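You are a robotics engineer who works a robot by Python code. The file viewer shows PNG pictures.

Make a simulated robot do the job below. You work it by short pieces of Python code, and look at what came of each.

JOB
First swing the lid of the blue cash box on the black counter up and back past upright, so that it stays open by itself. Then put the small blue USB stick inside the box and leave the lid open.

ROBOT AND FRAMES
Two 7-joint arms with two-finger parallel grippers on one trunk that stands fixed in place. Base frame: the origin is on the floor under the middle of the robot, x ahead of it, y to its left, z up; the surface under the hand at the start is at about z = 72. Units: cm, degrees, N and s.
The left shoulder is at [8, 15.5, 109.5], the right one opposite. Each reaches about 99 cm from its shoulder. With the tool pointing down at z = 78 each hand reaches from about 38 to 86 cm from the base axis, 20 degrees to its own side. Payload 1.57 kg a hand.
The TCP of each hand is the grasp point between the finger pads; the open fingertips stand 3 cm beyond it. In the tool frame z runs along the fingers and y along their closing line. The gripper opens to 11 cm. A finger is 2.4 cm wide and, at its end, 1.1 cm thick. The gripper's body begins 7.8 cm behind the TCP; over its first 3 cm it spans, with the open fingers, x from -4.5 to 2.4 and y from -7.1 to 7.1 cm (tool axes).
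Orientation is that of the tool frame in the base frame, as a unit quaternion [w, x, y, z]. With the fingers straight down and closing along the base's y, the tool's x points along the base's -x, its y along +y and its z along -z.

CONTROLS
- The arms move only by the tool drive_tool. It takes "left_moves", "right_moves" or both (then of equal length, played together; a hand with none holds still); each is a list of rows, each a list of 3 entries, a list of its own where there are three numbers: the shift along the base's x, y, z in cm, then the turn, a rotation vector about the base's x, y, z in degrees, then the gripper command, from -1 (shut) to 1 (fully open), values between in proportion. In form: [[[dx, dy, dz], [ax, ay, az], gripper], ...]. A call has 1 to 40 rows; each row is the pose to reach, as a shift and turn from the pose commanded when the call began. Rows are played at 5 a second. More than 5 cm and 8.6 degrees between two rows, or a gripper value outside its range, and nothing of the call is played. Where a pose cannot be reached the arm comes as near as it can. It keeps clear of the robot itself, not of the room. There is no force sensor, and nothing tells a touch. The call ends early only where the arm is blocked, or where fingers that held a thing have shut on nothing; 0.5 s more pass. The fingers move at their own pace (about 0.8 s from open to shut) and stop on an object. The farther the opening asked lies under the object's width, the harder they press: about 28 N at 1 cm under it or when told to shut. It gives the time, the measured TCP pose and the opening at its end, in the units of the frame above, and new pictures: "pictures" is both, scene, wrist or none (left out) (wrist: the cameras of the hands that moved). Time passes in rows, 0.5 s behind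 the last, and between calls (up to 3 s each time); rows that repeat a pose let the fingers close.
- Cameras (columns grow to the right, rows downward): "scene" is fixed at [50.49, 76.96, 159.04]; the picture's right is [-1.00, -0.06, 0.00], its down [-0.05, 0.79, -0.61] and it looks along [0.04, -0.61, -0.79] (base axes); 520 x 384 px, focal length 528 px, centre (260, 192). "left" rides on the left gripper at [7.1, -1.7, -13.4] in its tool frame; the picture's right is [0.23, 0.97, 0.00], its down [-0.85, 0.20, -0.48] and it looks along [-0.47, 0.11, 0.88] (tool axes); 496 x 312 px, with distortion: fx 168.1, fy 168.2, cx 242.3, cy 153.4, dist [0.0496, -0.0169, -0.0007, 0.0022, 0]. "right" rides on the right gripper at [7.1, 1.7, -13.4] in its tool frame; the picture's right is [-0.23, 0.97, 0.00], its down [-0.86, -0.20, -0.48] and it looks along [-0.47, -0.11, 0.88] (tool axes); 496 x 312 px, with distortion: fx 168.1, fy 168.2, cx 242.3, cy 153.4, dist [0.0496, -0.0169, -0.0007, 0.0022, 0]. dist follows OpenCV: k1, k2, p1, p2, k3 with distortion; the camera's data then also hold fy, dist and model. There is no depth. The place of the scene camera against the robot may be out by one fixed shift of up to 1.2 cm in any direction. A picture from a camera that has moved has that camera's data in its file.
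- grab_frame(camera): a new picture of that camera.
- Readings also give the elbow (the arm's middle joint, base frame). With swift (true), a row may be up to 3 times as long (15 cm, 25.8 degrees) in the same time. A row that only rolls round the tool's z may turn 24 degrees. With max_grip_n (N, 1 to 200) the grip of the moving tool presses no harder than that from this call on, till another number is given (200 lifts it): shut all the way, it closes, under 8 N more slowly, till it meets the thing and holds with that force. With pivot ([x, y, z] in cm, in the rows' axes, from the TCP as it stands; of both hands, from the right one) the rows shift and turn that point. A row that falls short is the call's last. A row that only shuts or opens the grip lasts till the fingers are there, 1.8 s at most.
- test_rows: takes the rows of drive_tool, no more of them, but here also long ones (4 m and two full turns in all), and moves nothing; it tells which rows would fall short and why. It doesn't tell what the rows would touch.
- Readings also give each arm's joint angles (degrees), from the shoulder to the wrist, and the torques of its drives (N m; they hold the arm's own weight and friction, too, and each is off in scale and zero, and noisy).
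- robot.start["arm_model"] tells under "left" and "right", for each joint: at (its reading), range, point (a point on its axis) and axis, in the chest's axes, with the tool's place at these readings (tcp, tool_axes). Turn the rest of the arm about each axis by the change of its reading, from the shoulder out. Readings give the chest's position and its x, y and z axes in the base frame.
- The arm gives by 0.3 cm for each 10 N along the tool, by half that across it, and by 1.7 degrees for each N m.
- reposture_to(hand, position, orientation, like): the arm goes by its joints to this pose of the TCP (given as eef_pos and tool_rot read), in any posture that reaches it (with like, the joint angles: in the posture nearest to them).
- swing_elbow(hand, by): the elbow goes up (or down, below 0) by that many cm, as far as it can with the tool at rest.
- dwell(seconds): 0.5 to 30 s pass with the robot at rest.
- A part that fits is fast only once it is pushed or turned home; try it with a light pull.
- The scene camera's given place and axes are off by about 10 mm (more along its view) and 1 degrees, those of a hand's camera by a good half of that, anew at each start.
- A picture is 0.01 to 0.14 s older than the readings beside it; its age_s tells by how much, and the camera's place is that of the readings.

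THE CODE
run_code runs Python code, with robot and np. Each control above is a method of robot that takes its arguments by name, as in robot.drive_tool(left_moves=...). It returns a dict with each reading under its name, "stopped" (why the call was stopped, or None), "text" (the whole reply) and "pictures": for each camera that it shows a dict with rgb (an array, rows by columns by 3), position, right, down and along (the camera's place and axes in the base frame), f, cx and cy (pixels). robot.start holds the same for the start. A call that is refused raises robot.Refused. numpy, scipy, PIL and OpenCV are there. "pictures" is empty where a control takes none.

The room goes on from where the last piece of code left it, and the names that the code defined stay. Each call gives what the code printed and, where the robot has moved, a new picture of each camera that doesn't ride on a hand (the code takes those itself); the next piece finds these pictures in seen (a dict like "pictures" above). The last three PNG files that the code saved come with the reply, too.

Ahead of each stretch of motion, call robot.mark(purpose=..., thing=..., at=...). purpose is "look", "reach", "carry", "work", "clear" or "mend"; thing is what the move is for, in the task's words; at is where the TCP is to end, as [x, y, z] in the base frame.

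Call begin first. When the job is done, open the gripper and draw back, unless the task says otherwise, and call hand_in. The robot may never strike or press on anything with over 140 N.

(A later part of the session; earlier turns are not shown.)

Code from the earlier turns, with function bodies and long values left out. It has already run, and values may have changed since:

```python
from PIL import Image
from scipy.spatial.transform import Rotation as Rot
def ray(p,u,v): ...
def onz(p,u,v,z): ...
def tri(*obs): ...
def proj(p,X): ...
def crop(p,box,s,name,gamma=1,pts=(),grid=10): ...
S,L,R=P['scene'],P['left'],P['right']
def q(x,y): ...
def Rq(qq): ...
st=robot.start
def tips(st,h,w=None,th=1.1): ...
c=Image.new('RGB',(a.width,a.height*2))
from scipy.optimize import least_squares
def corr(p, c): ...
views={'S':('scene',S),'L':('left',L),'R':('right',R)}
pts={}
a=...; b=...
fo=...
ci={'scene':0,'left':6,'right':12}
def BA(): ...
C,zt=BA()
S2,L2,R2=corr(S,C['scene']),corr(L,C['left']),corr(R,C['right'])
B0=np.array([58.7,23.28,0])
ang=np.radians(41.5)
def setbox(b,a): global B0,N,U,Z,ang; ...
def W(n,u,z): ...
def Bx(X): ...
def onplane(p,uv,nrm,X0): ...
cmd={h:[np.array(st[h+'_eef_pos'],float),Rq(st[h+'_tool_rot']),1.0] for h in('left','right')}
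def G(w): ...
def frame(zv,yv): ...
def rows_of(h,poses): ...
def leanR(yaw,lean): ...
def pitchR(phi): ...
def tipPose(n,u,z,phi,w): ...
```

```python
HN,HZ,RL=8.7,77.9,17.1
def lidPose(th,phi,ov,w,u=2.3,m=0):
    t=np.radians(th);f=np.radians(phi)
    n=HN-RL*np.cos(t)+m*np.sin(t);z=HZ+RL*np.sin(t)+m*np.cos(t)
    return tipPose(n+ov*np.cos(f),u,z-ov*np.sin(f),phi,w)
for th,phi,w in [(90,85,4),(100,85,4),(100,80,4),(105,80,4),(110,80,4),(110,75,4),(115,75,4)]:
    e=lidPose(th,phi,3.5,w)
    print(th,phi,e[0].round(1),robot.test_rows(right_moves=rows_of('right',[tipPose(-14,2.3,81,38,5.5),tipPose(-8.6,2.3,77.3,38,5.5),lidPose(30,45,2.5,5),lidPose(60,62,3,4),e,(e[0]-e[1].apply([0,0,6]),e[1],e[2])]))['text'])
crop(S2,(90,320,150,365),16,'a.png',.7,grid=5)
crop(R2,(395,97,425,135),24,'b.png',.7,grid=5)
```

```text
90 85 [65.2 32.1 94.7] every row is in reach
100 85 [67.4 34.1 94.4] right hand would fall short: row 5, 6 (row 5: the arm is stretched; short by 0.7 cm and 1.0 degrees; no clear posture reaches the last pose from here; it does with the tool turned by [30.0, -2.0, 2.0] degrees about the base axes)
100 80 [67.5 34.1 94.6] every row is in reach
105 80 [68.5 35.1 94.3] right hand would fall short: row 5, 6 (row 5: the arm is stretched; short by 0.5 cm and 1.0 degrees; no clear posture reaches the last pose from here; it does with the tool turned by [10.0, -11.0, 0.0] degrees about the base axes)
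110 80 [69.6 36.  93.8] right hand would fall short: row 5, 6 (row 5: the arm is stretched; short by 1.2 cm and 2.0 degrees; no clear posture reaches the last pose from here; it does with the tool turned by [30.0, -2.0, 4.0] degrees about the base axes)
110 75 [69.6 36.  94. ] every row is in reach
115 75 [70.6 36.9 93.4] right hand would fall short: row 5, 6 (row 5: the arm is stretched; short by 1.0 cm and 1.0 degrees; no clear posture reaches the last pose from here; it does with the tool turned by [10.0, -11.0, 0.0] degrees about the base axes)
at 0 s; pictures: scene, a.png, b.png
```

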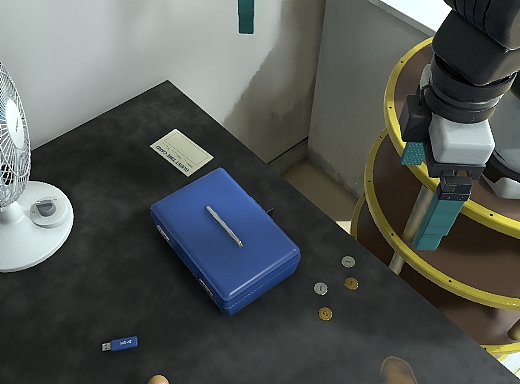

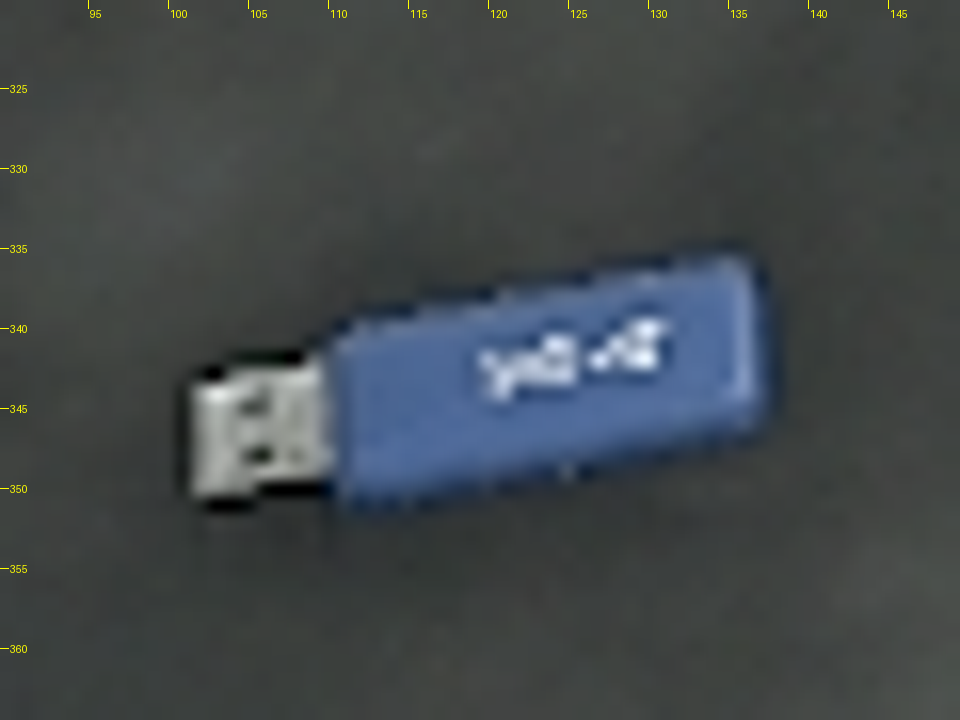

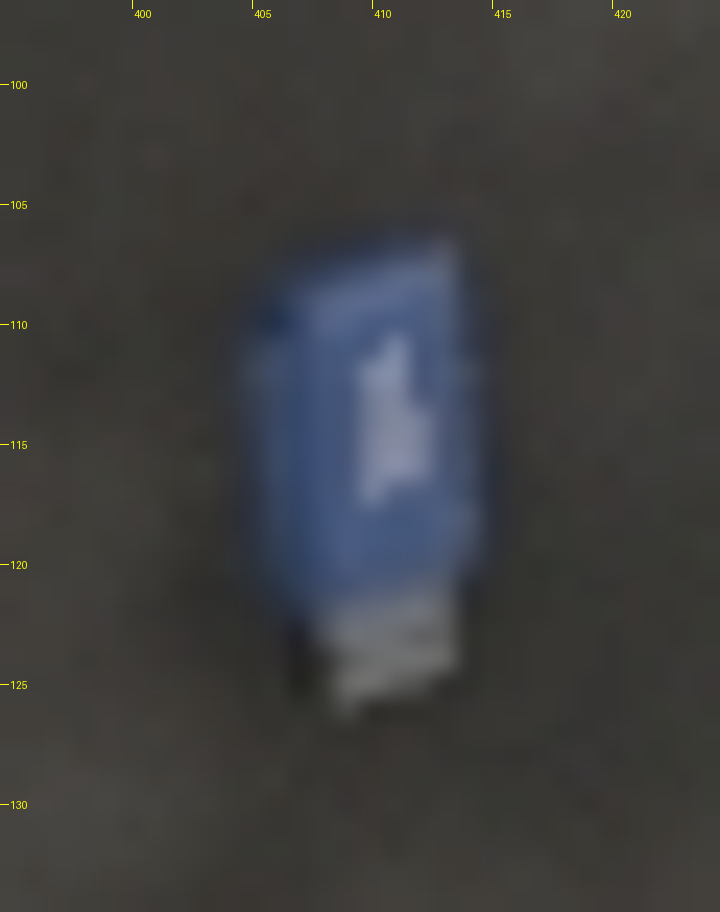

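```python
from math import comb
from scipy.spatial.transform import Slerp
def bez(h,ctrl,r1,g1,n=None,start=None,rfrac=1.0):
    p0,r0,g0=start or cmd[h]; cp=np.array([p0]+[np.array(c,float) for c in ctrl]);k=len(cp)-1
    t=np.linspace(0,1,400);cur=sum(comb(k,i)*np.outer(t**i*(1-t)**(k-i),cp[i]) for i in range(k+1))
    s=np.r_[0,np.cumsum(np.linalg.norm(np.diff(cur,axis=0),axis=1))];Ln=s[-1];s=s/max(Ln,1e-9) if Ln>1e-6 else t
    A=np.degrees((r1*r0.inv()).magnitude())
    if n is None: n=int(np.ceil(max(Ln/4.6,A/8/rfrac,1.5)*1.3))
    tt=np.linspace(0,1,401);v=np.clip(np.minimum(tt,1-tt)/.22,0.15,1);e=np.cumsum(v);e=(e-e[0])/(e[-1]-e[0])
    sl=Slerp([0,1],Rot.concatenate([r0,r1]));out=[]
    for i in range(1,n+1):
        f=float(np.interp(i/n,tt,e));fr=min(1,f/rfrac)
        out.append((np.array([np.interp(f,s,cur[:,j]) for j in range(3)]),sl(fr),g0+(g1-g0)*fr))
    return out
def go(left=None,right=None,pictures='both',test=False,**kw):
    a={}
    if left: a['left_moves']=rows_of('left',left)
    if right: a['right_moves']=rows_of('right',right)
    if test: return robot.test_rows(**a)['text']
    if pictures: a['pictures']=pictures
    r=robot.drive_tool(**a,**kw)
    for h,ps in(('left',left),('right',right)):
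        if ps:
            cmd[h]=list(ps[-1])
            print(h,'cmd',ps[-1][0].round(2),'at',r[h+'_eef_pos'],'rot err',np.degrees((Rq(r[h+'_tool_rot'])*ps[-1][1].inv()).as_rotvec()).round(1),'w',r[h+'_grip_width'],'\n q',r[h+'_joint angles'],'tq',r[h+'_joint torques'],'elbow',r[h+'_elbow'])
    print('stopped',r['stopped'])
    if r['stopped'] or 'short' in r['text']: print(r['text'])
    return r
def cp(r,c): return corr(r['pictures'][c],C[c])
rU=leanR(13.5,8);usb=np.array([73.7,43.1,72.7])
pre=usb-rU.apply([0,0,3])+[0,0,5]
ps=bez('left',[pre+[-12,-1,20],pre+[-1,0,12],pre],rU,G(5))
t=go(left=ps,test=True);print(len(ps),t)
if 'every row' in t:
    robot.mark(purpose='reach',thing='small blue USB stick',at=pre.tolist())
    r1=go(left=ps)
    crop(cp(r1,'left'),(0,0,496,312),3,'a.png',.7,[usb],grid=20)
    crop(cp(r1,'left'),(180,50,310,170),9,'b.png',.7,[usb])
    crop(cp(r1,'scene'),(60,240,190,370),9,'c.png',.7,tips(r1,'left'))
```

```text
16 every row is in reach
left cmd [73.29 43.   80.67] at [72.93, 42.94, 80.86] rot err [-0.1 -0.1  0.1] w 5.03 
 q [23.0, 60.1, -1.6, 63.8, -7.5, 44.6, -6.0] tq [-3.76, -29.13, 0.67, -6.84, -0.07, -0.27, 0.0] elbow [41.18, 32.34, 123.19]
stopped None
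at 4 s; pictures: scene, a.png, b.png, c.png
```

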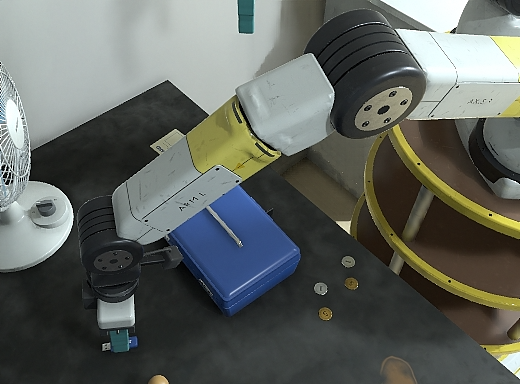

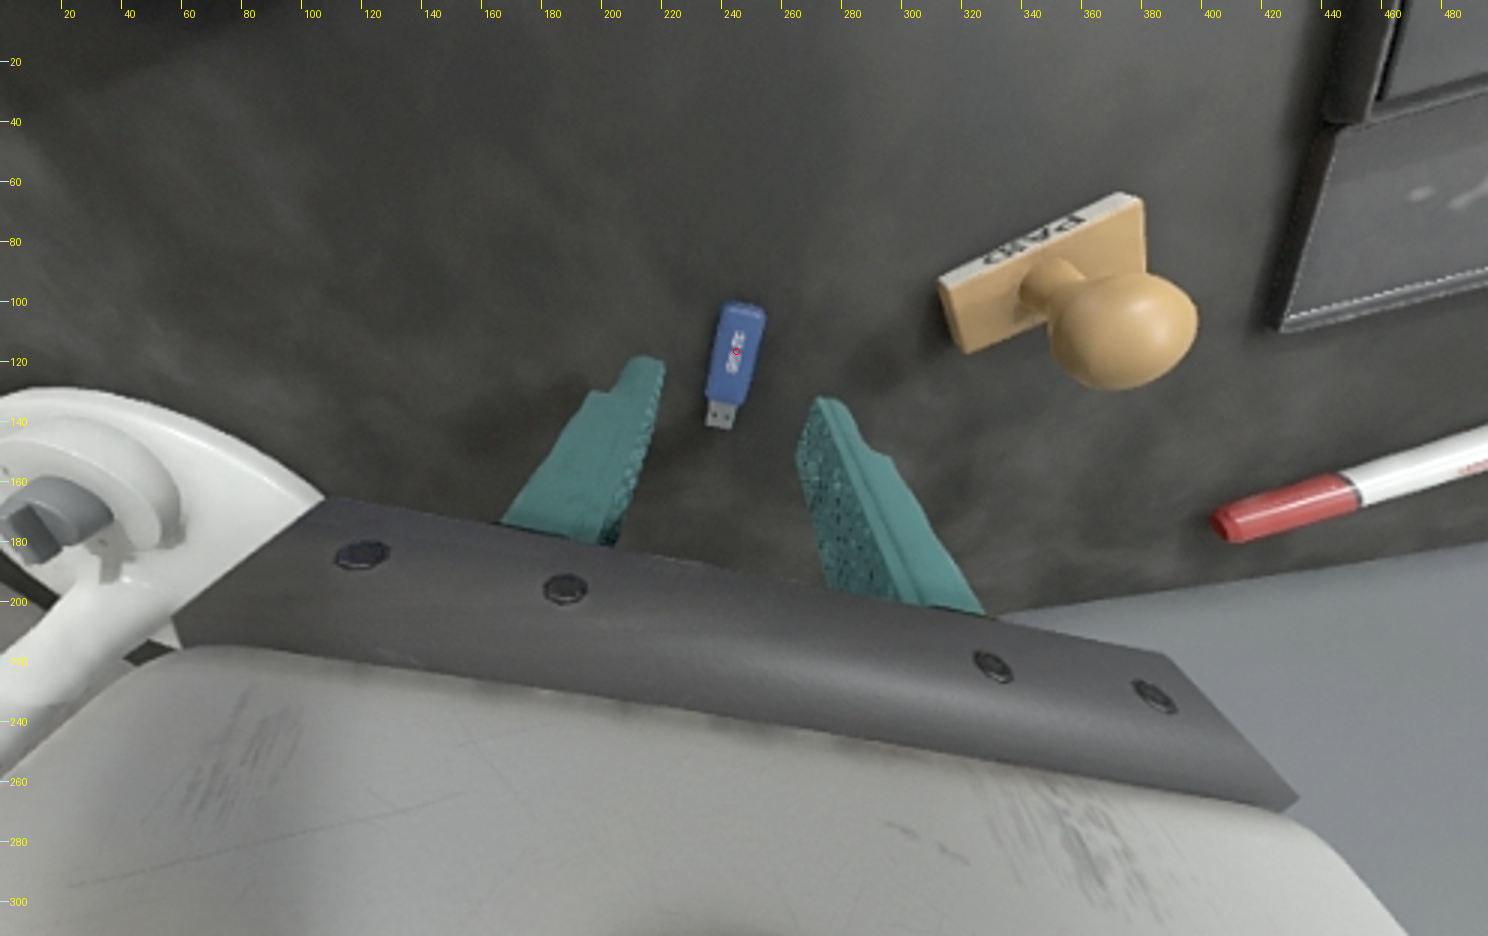

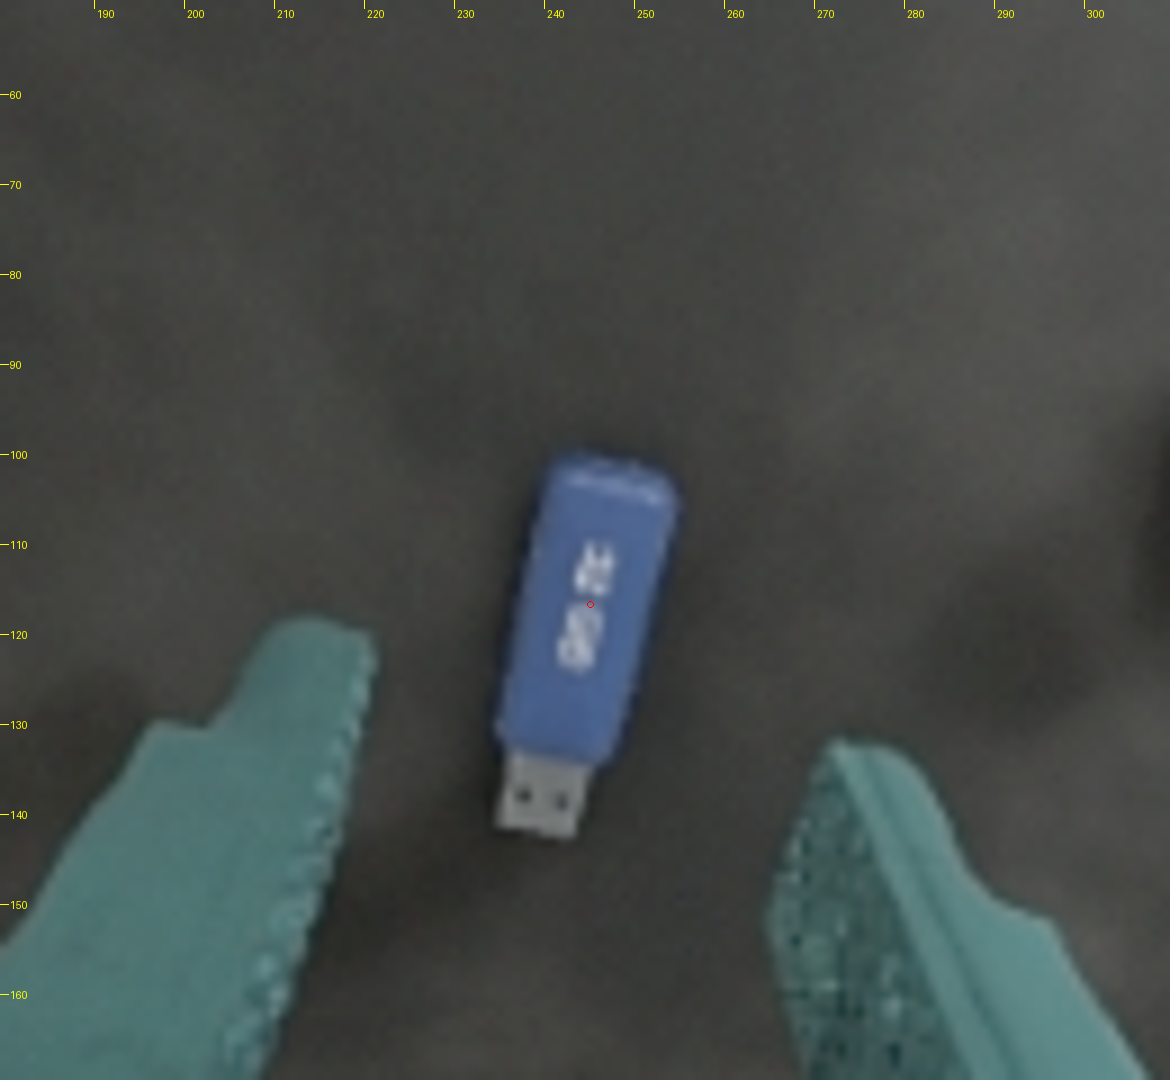

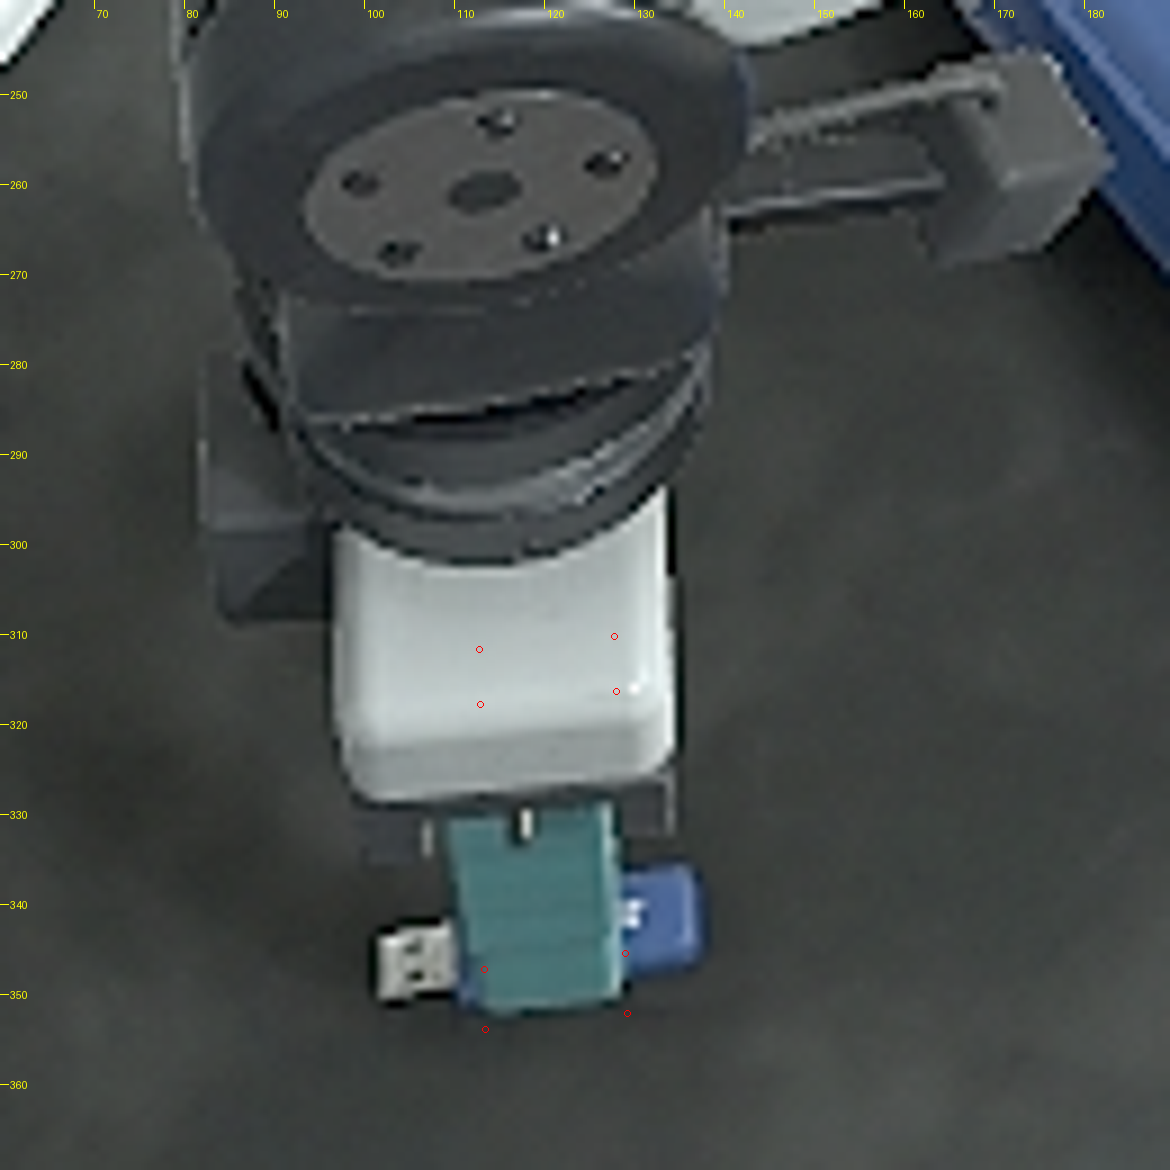

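```python
r1b=robot.grab_frame(camera='left');print(r1b['text'])
views['L1']=('left',r1b['pictures']['left'])
pts['usb0']=({'S':(101.3,347),'R':(411,125.3),'L1':(239,141.8)},0.65)
pts['usb1']=({'S':(136.3,340.7),'R':(410.5,107.8),'L1':(247.8,102.6)},0.8)
pts['usbT']=({'S':(125.3,341.8),'R':(410.6,114),'L1':(244.6,117)},0.85)
pts['usbH']=({'S':(105.4,346.3),'L1':(239.8,138.2)},0.65)
pts['stamp'][0]['L1']=q(1123,330)
pts['st1']=({'R':q(1352,279),'L1':q(966,353)},None)
pts['st2']=({'R':q(1393,194),'L1':q(1141,199),'L':(259.5,173.5)},None)
fo+=[('S','left',r1,1,-1,1,(113.3,352)),('S','left',r1,1,1,1,(128.5,350.5)),('L1','left',r1,1,1,0,(272,131.8)),('L1','left',r1,1,-1,0,(264.5,152)),('L1','left',r1,-1,1,0,(221,120))]
C,zt=BA()
L1=corr(views['L1'][1],C['left'])
print([onz(L1,*uv,zt+.6).round(2) for uv in [(240.2,102),(255,105),(234.6,131.5),(247.6,133.5)]])
```

```text
taken
cost 14.740367631365897 166 max 1.500288353724855
[[ 0.03 -0.53  0.23  0.41  0.97 -0.45]
 [-0.2   0.4   0.38 -0.18 -0.03 -0.15]
 [-0.43  0.02  0.53  0.1  -0.52 -0.38]] [72.23 -0.16  0.13  1.16  0.87] 0.34
coin0 [35.03 24.37 72.43] [0.15 0.16 0.35]
coin1 [34.69 28.97 72.43] [0.15 0.15 0.35]
coin2 [40.37 30.36 72.43] [0.14 0.15 0.35]
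coin3 [39.63 35.3  72.43] [0.13 0.14 0.35]
card0 [73.02 -8.5  72.27] [0.22 0.21 0.35]
card1 [63.27 -0.3  72.3 ] [0.19 0.17 0.35]
card2 [68.11  5.56 72.28] [0.19 0.15 0.35]
card3 [78.11 -2.71 72.27] [0.22 0.19 0.35]
corner [ 77.6  -25.35  72.23] [0.29 0.3  0.35]
usb0 [77.34 44.02 72.89] [0.13 0.09 0.34]
usb1 [71.7  42.54 73.02] [0.11 0.09 0.34]
hL [55.19 27.23 80.55] [0.11 0.11 0.33]
key [49.81 15.76 76.39] [0.14 0.13 0.37]
lip0 [54.14 14.96 78.51] [0.14 0.12 0.36]
stamp [65.62 51.39 78.79] [0.1  0.1  0.32]
usbT [73.5  42.96 73.09] [0.12 0.08 0.34]
usbH [76.71 43.85 72.91] [0.13 0.09 0.35]
st1 [69.08 51.1  73.71] [0.15 0.36 0.61]
st2 [62.4  52.29 73.69] [0.12 0.21 0.42]
[array([72.14, 41.67, 72.83]), array([71.64, 43.46, 72.83]), array([76.15, 42.79, 72.83]), array([75.6 , 44.51, 72.83])]
at 4 s; pictures: none, as the robot has not moved
```

```python
rU=leanR(15,3);usb=np.array([74.0,43.15,72.32]);pg=usb-rU.apply([0,0,3])
ps=bez('left',[pg],rU,G(4.2),n=5)
robot.mark(purpose='reach',thing='small blue USB stick',at=pg.tolist())
r2=go(left=ps)
crop(cp(r2,'left'),(180,80,310,200),9,'b.png',.7,[[73.5,42.96,73.09],[76.71,43.85,72.91],[71.7,42.54,73.02]])
```

```text
left cmd [73.85 43.11 75.32] at [73.49, 43.04, 75.44] rot err [-0.1 -0.3 -0.1] w 4.31 
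 q [22.9, 69.9, -2.3, 51.6, -7.1, 51.8, -4.7] tq [-4.69, -29.94, 0.36, -6.74, -0.08, -0.16, 0.1] elbow [42.73, 31.85, 116.72]
stopped None
at 6 s; pictures: scene, b.png
```

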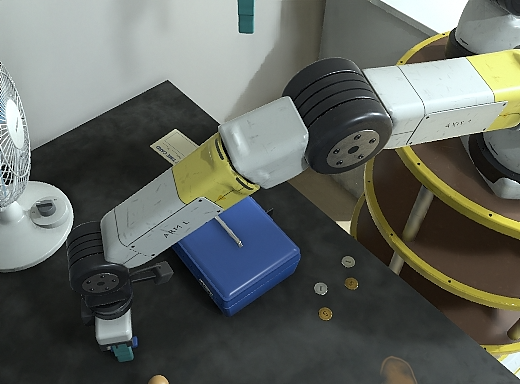

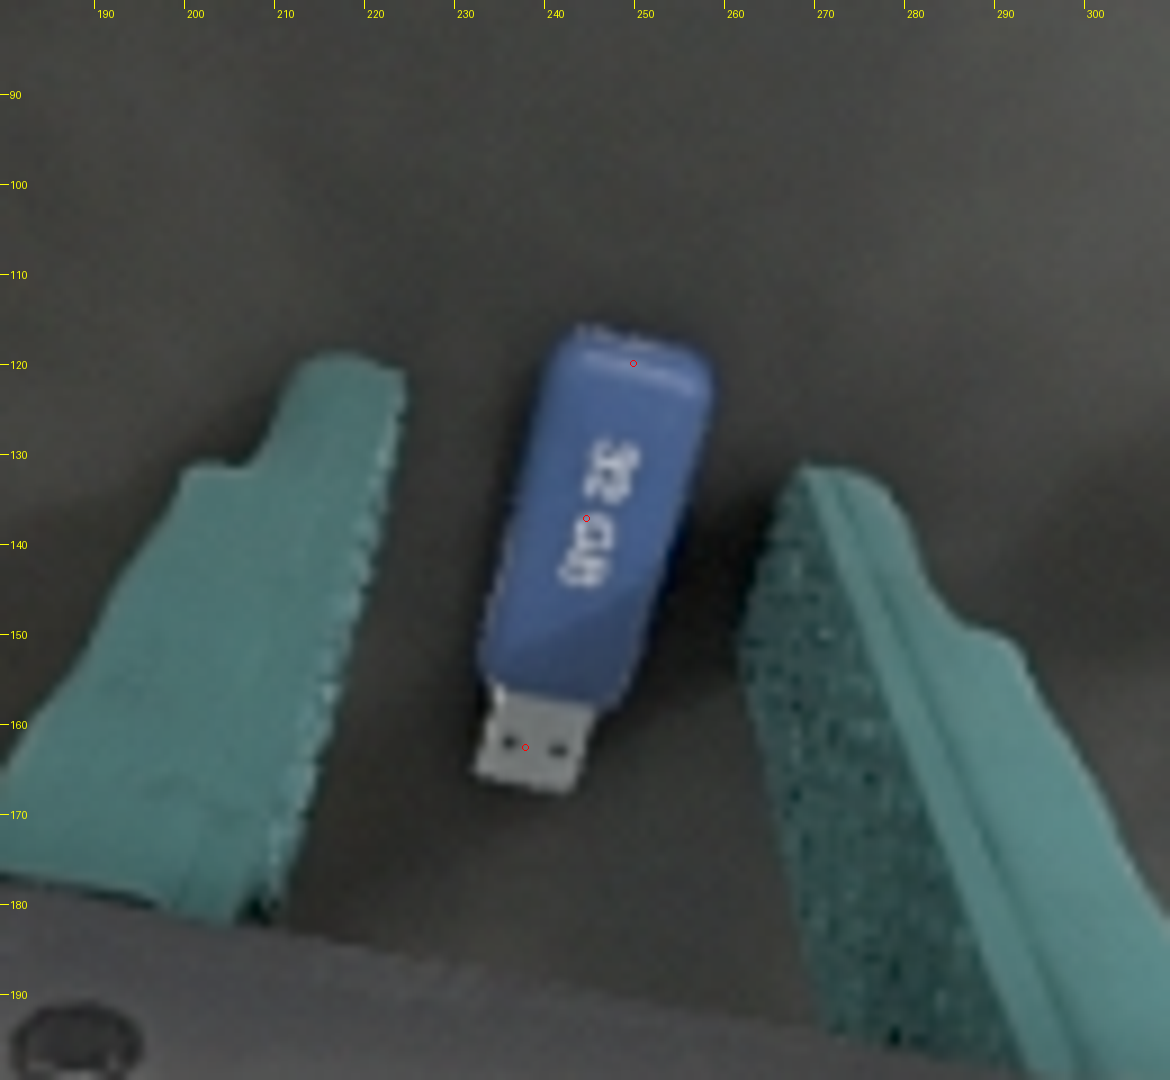

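```python
views['L2']=('left',robot.grab_frame(camera='left')['pictures']['left'])
pts['usb0'][0]['L2']=(237.4,166.5);pts['usb1'][0]['L2']=(250.6,120);pts['usbT'][0]['L2']=(245.8,136.8);pts['usbH'][0]['L2']=(238.7,162.3)
crop(views['L2'][1],(0,0,496,312),3,'a.png',.7,grid=20)
C,zt=BA()
```

```text
cost 16.177264810706465 174 max 1.5809789521886017
[[-0.09 -0.55  0.16  0.39  1.06 -0.47]
 [-0.24  0.43  0.28 -0.16  0.05 -0.08]
 [-0.43  0.06  0.48  0.18 -0.52 -0.36]] [72.26 -0.19  0.15  1.17  0.88] 0.33
coin0 [34.97 24.4  72.46] [0.14 0.15 0.34]
coin1 [34.64 29.   72.46] [0.14 0.15 0.34]
coin2 [40.32 30.4  72.46] [0.13 0.14 0.34]
coin3 [39.58 35.34 72.46] [0.13 0.14 0.34]
card0 [72.95 -8.47 72.29] [0.22 0.21 0.34]
card1 [63.21 -0.27 72.32] [0.19 0.17 0.34]
card2 [68.05  5.6  72.31] [0.18 0.15 0.34]
card3 [78.04 -2.67 72.29] [0.22 0.2  0.34]
corner [ 77.5  -25.27  72.25] [0.29 0.29 0.34]
usb0 [77.29 44.04 72.92] [0.12 0.08 0.33]
usb1 [71.67 42.59 73.05] [0.1  0.07 0.33]
hL [55.15 27.26 80.59] [0.11 0.11 0.32]
key [49.76 15.79 76.42] [0.13 0.13 0.36]
lip0 [54.1  15.   78.54] [0.14 0.12 0.35]
stamp [65.59 51.43 78.84] [0.09 0.1  0.3 ]
usbT [73.45 43.   73.12] [0.11 0.08 0.33]
usbH [76.67 43.89 72.94] [0.12 0.08 0.34]
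st1 [69.04 51.11 73.79] [0.15 0.36 0.6 ]
st2 [62.35 52.31 73.76] [0.11 0.2  0.41]
at 6 s; pictures: a.png
```

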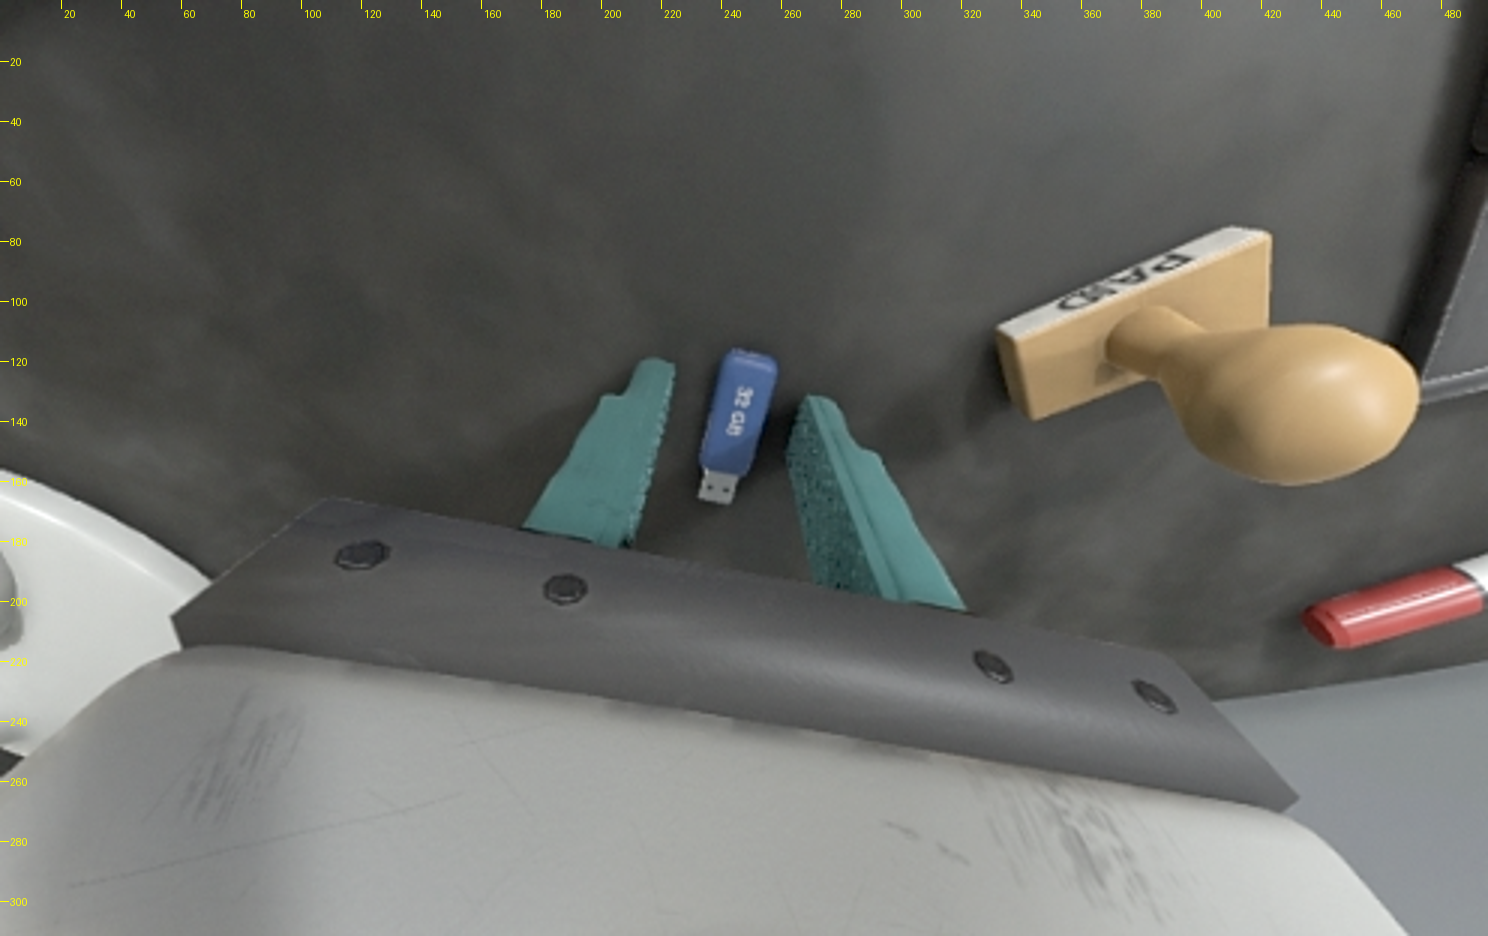

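```python
p=cmd['left'][0]+[0,0.05,-0.15]
robot.mark(purpose='reach',thing='small blue USB stick',at=p.tolist())
r3=go(left=[(p,rU,G(3.4)),(p,rU,-1)],max_grip_n=18,pictures='wrist')
crop(cp(r3,'left'),(180,80,310,200),6,'b.png',.7)
```

```text
left cmd [73.85 43.16 75.17] at [73.68, 43.1, 75.29] rot err [-0.  -0.2 -0.1] w 1.72 
 q [22.9, 70.2, -2.3, 51.1, -7.1, 51.9, -4.8] tq [-4.06, -30.42, 0.59, -6.81, -0.04, -0.15, 0.02] elbow [43.18, 32.0, 116.77]
stopped None
at 8 s; pictures: scene, b.png
```

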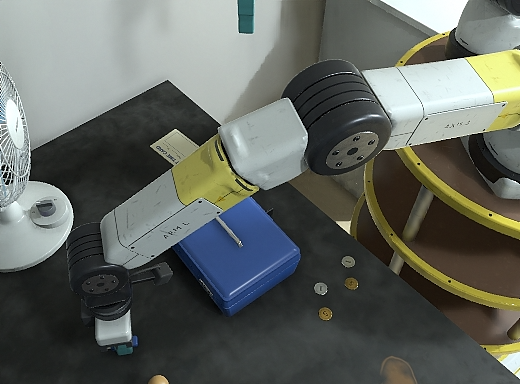

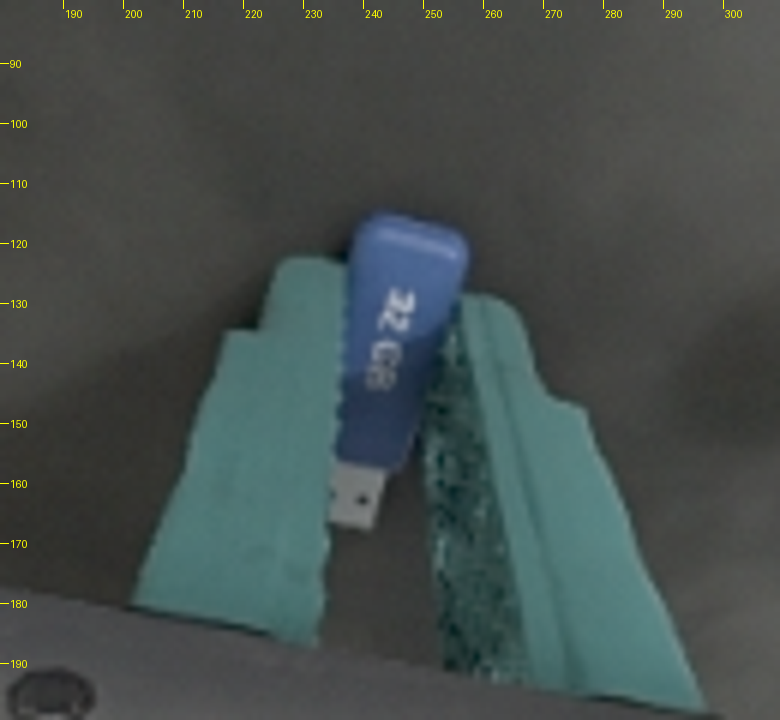

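```python
setbox([58.62,23.25],np.radians(41.0))
rW=leanR(41,0);pW=W(-3,27,90)
pR,rR,gR=tipPose(-12.5,2.5,78.2,38,5.5)
p0=cmd['left'][0]
n=17
pl=bez('left',[p0+[0,0,17],p0+[-8,0,20],pW+[8,1,3],pW],rW,-1,n=n)
pl=[(p,rU if i<2 else Slerp([0,1],Rot.concatenate([rU,rW]))((i-1)/(n-2)),g) for i,(p,r,g) in enumerate(pl)]
pr=bez('right',[pR+[1,-7,16],pR-rR.apply([0,0,4])+[0,0,3],pR],rR,gR,n=n)
for a,b in zip(pl,pr): print(Bx(a[0]),Bx(b[0]))
t=go(left=pl,right=pr,test=True);print(t)
if 'every row' in t:
    robot.mark(purpose='reach',thing='lid of the blue cash box',at=pR.tolist())
    r4=go(left=pl,right=pr)
    for c,k in(('scene','S4'),('left','L4'),('right','R4')): views[k]=(c,robot.grab_frame(camera=c)['pictures'][c])
    V=lambda k:corr(views[k][1],C[views[k][0]])
    crop(V('R4'),(0,0,496,312),3,'a.png',.7,[[49.76,15.79,76.42],[54.1,15,78.54]],grid=20)
    crop(V('L4'),(0,0,496,312),3,'b.png',.7,[[49.76,15.79,76.42],[54.1,15,78.54]],grid=20)
    crop(V('S4'),(220,130,350,260),9,'c.png',.7,tips(r4,'right'))
```

```text
[24.55  5.04 75.79] [-18.81 -16.96 110.4 ]
[24.52  5.07 77.22] [-18.7  -16.16 109.66]
[24.37  5.2  79.58] [-18.53 -14.83 108.42]
[23.9   5.6  82.78] [-18.29 -13.04 106.68]
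[22.9   6.45 86.03] [-18.03 -11.15 104.77]
[21.26  7.83 88.79] [-17.77  -9.31 102.81]
[19.05  9.68 90.77] [-17.5   -7.53 100.8 ]
[16.52 11.79 91.97] [-17.23  -5.81  98.73]
[13.85 13.98 92.59] [-16.93  -4.16  96.61]
[11.13 16.19 92.79] [-16.6   -2.61  94.43]
[ 8.39 18.38 92.7 ] [-16.22  -1.16  92.18]
[ 5.65 20.55 92.38] [-15.77   0.14  89.86]
[ 2.91 22.68 91.87] [-15.2    1.25  87.47]
[ 0.38 24.59 91.21] [-14.51   2.04  85.21]
[-1.44 25.92 90.62] [-13.86   2.39  83.58]
[-2.53 26.68 90.2 ] [-13.4    2.49  82.62]
[-3. 27. 90.] [-13.17   2.5   82.21]
every row is in reach
left cmd [38.64 41.66 90.  ] at [38.4, 41.64, 90.2] rot err [ 0.2  0.1 -0. ] w 1.72 
 q [29.1, 19.2, -11.8, 127.0, -7.0, 28.2, 6.9] tq [-2.18, -16.23, 0.11, -4.6, -0.1, -0.02, 0.04] elbow [22.11, 29.77, 143.03]
right cmd [47.04 16.5  82.21] at [46.93, 16.41, 82.05] rot err [ 0.   0.3 -0.1] w 5.4 
 q [-8.3, 60.1, 26.9, 139.2, 8.6, -62.2, 51.7] tq [-4.45, -20.85, 5.61, -0.37, -0.7, -0.96, 0.19] elbow [43.1, -11.3, 126.79]
stopped None
at 13 s; pictures: scene, a.png, b.png, c.png
```

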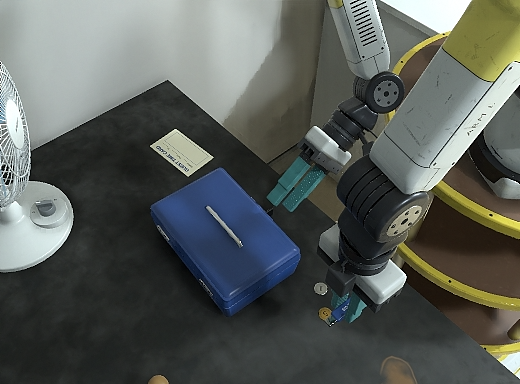

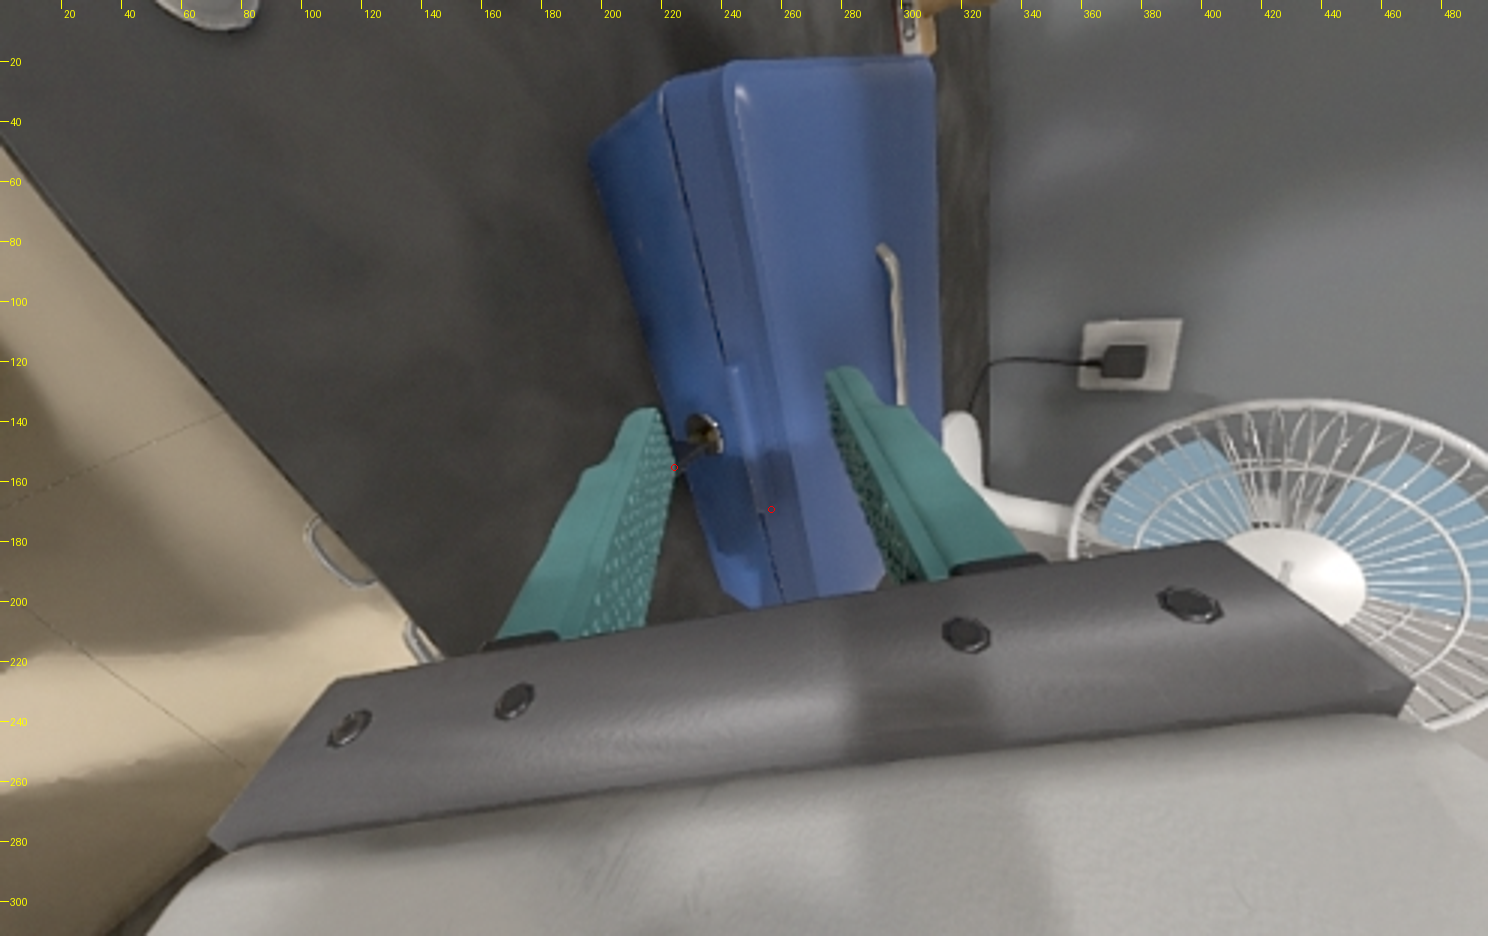

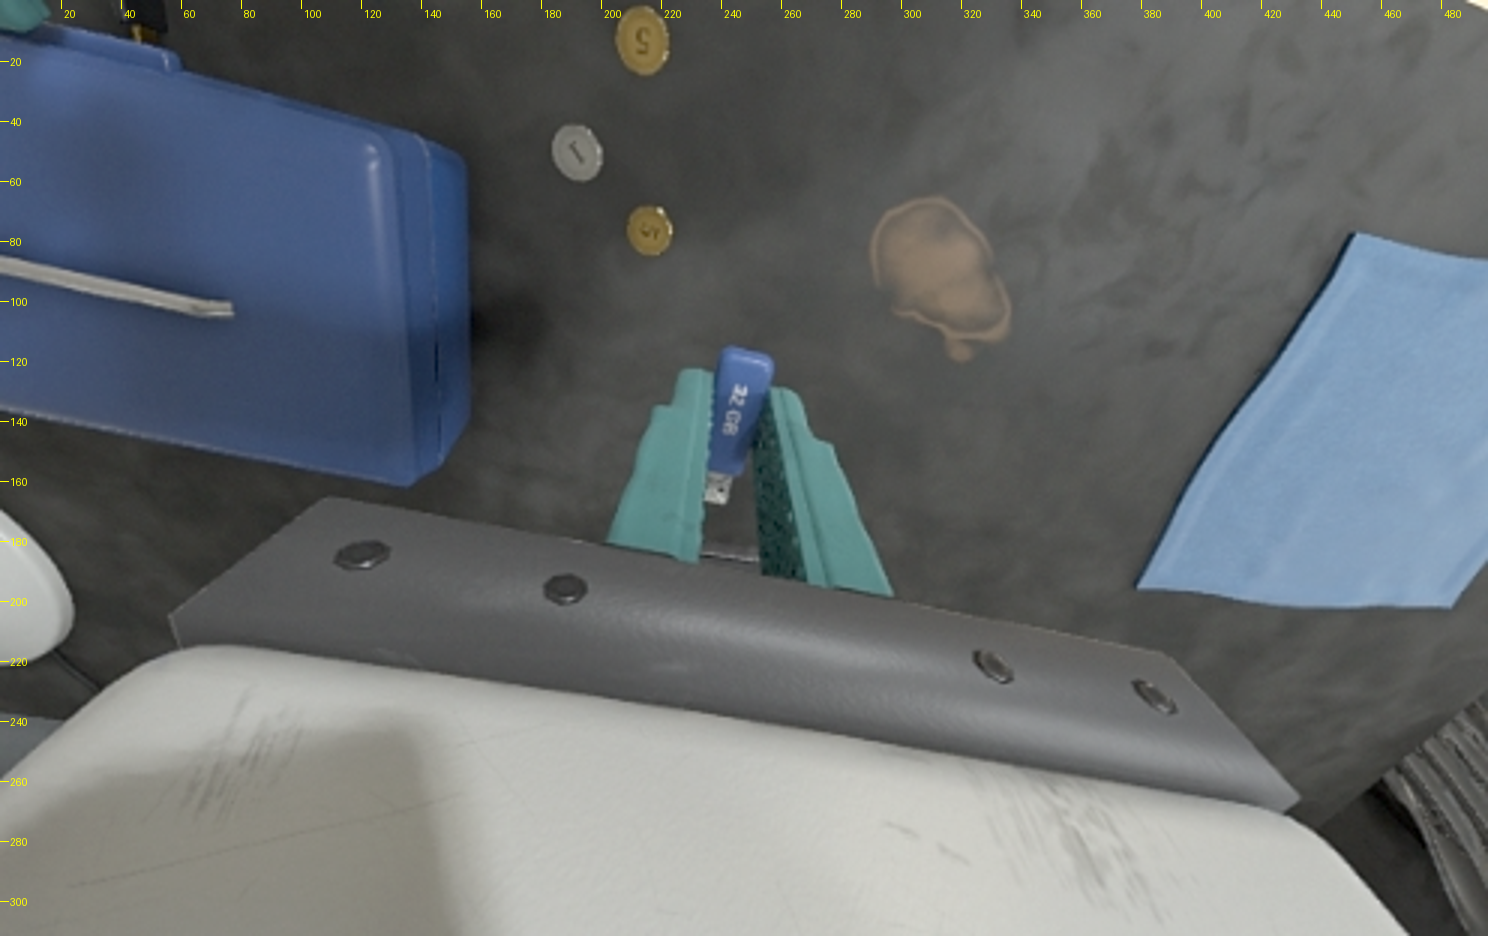

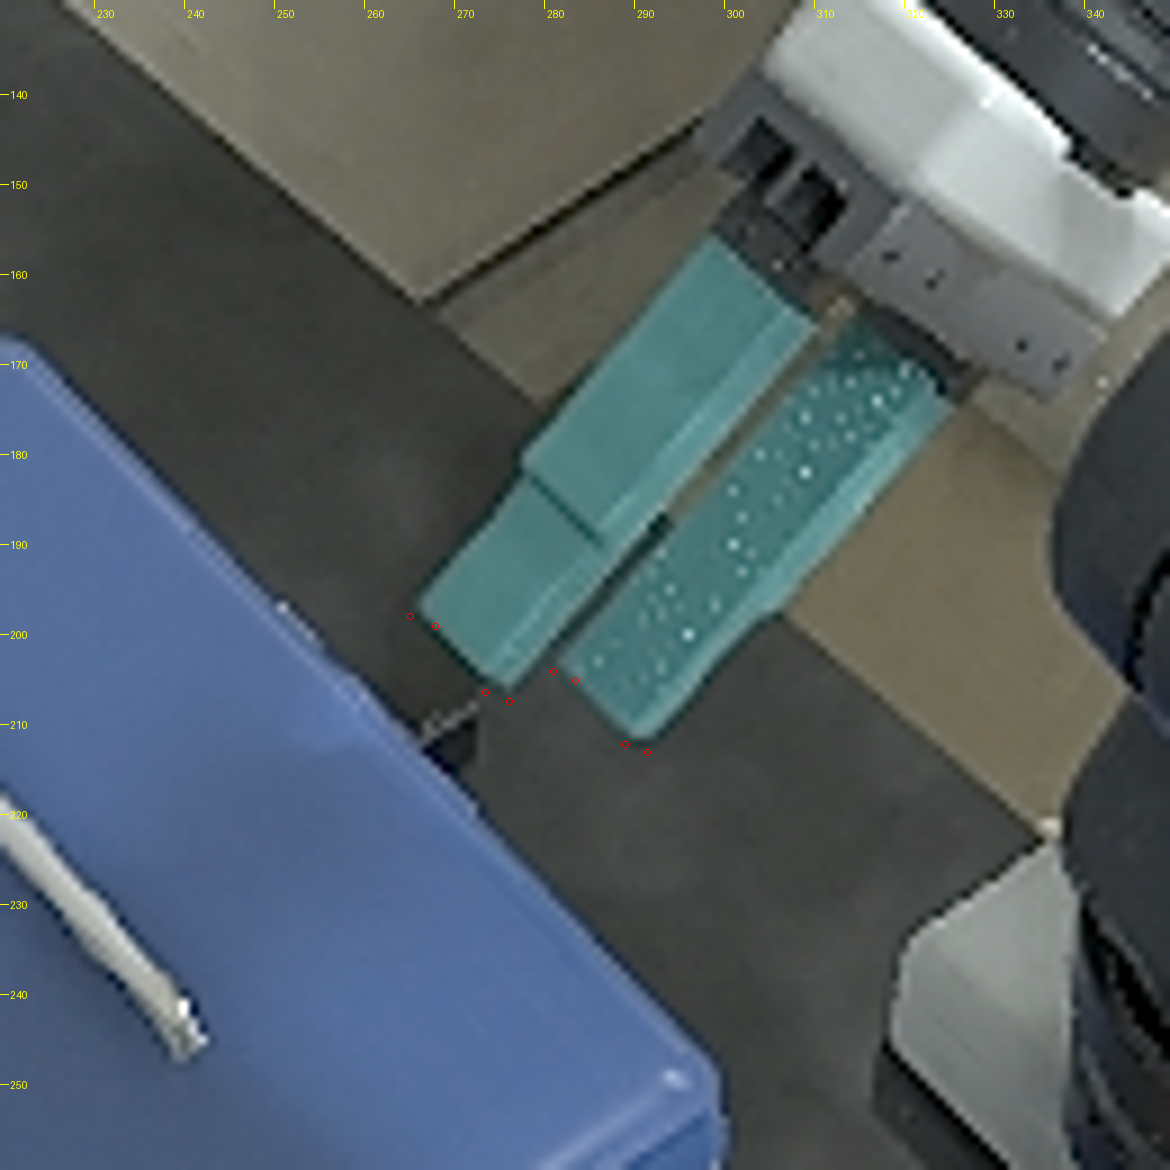

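```python
crop(V('R4'),(200,105,290,185),14,'a.png',.7,grid=5)
crop(V('L4'),(0,0,90,50),14,'b.png',.7,grid=5)
crop(V('L4'),(60,0,240,175),7,'c.png',.7,grid=10)
```

```text
at 13 s; pictures: a.png, b.png, c.png
```

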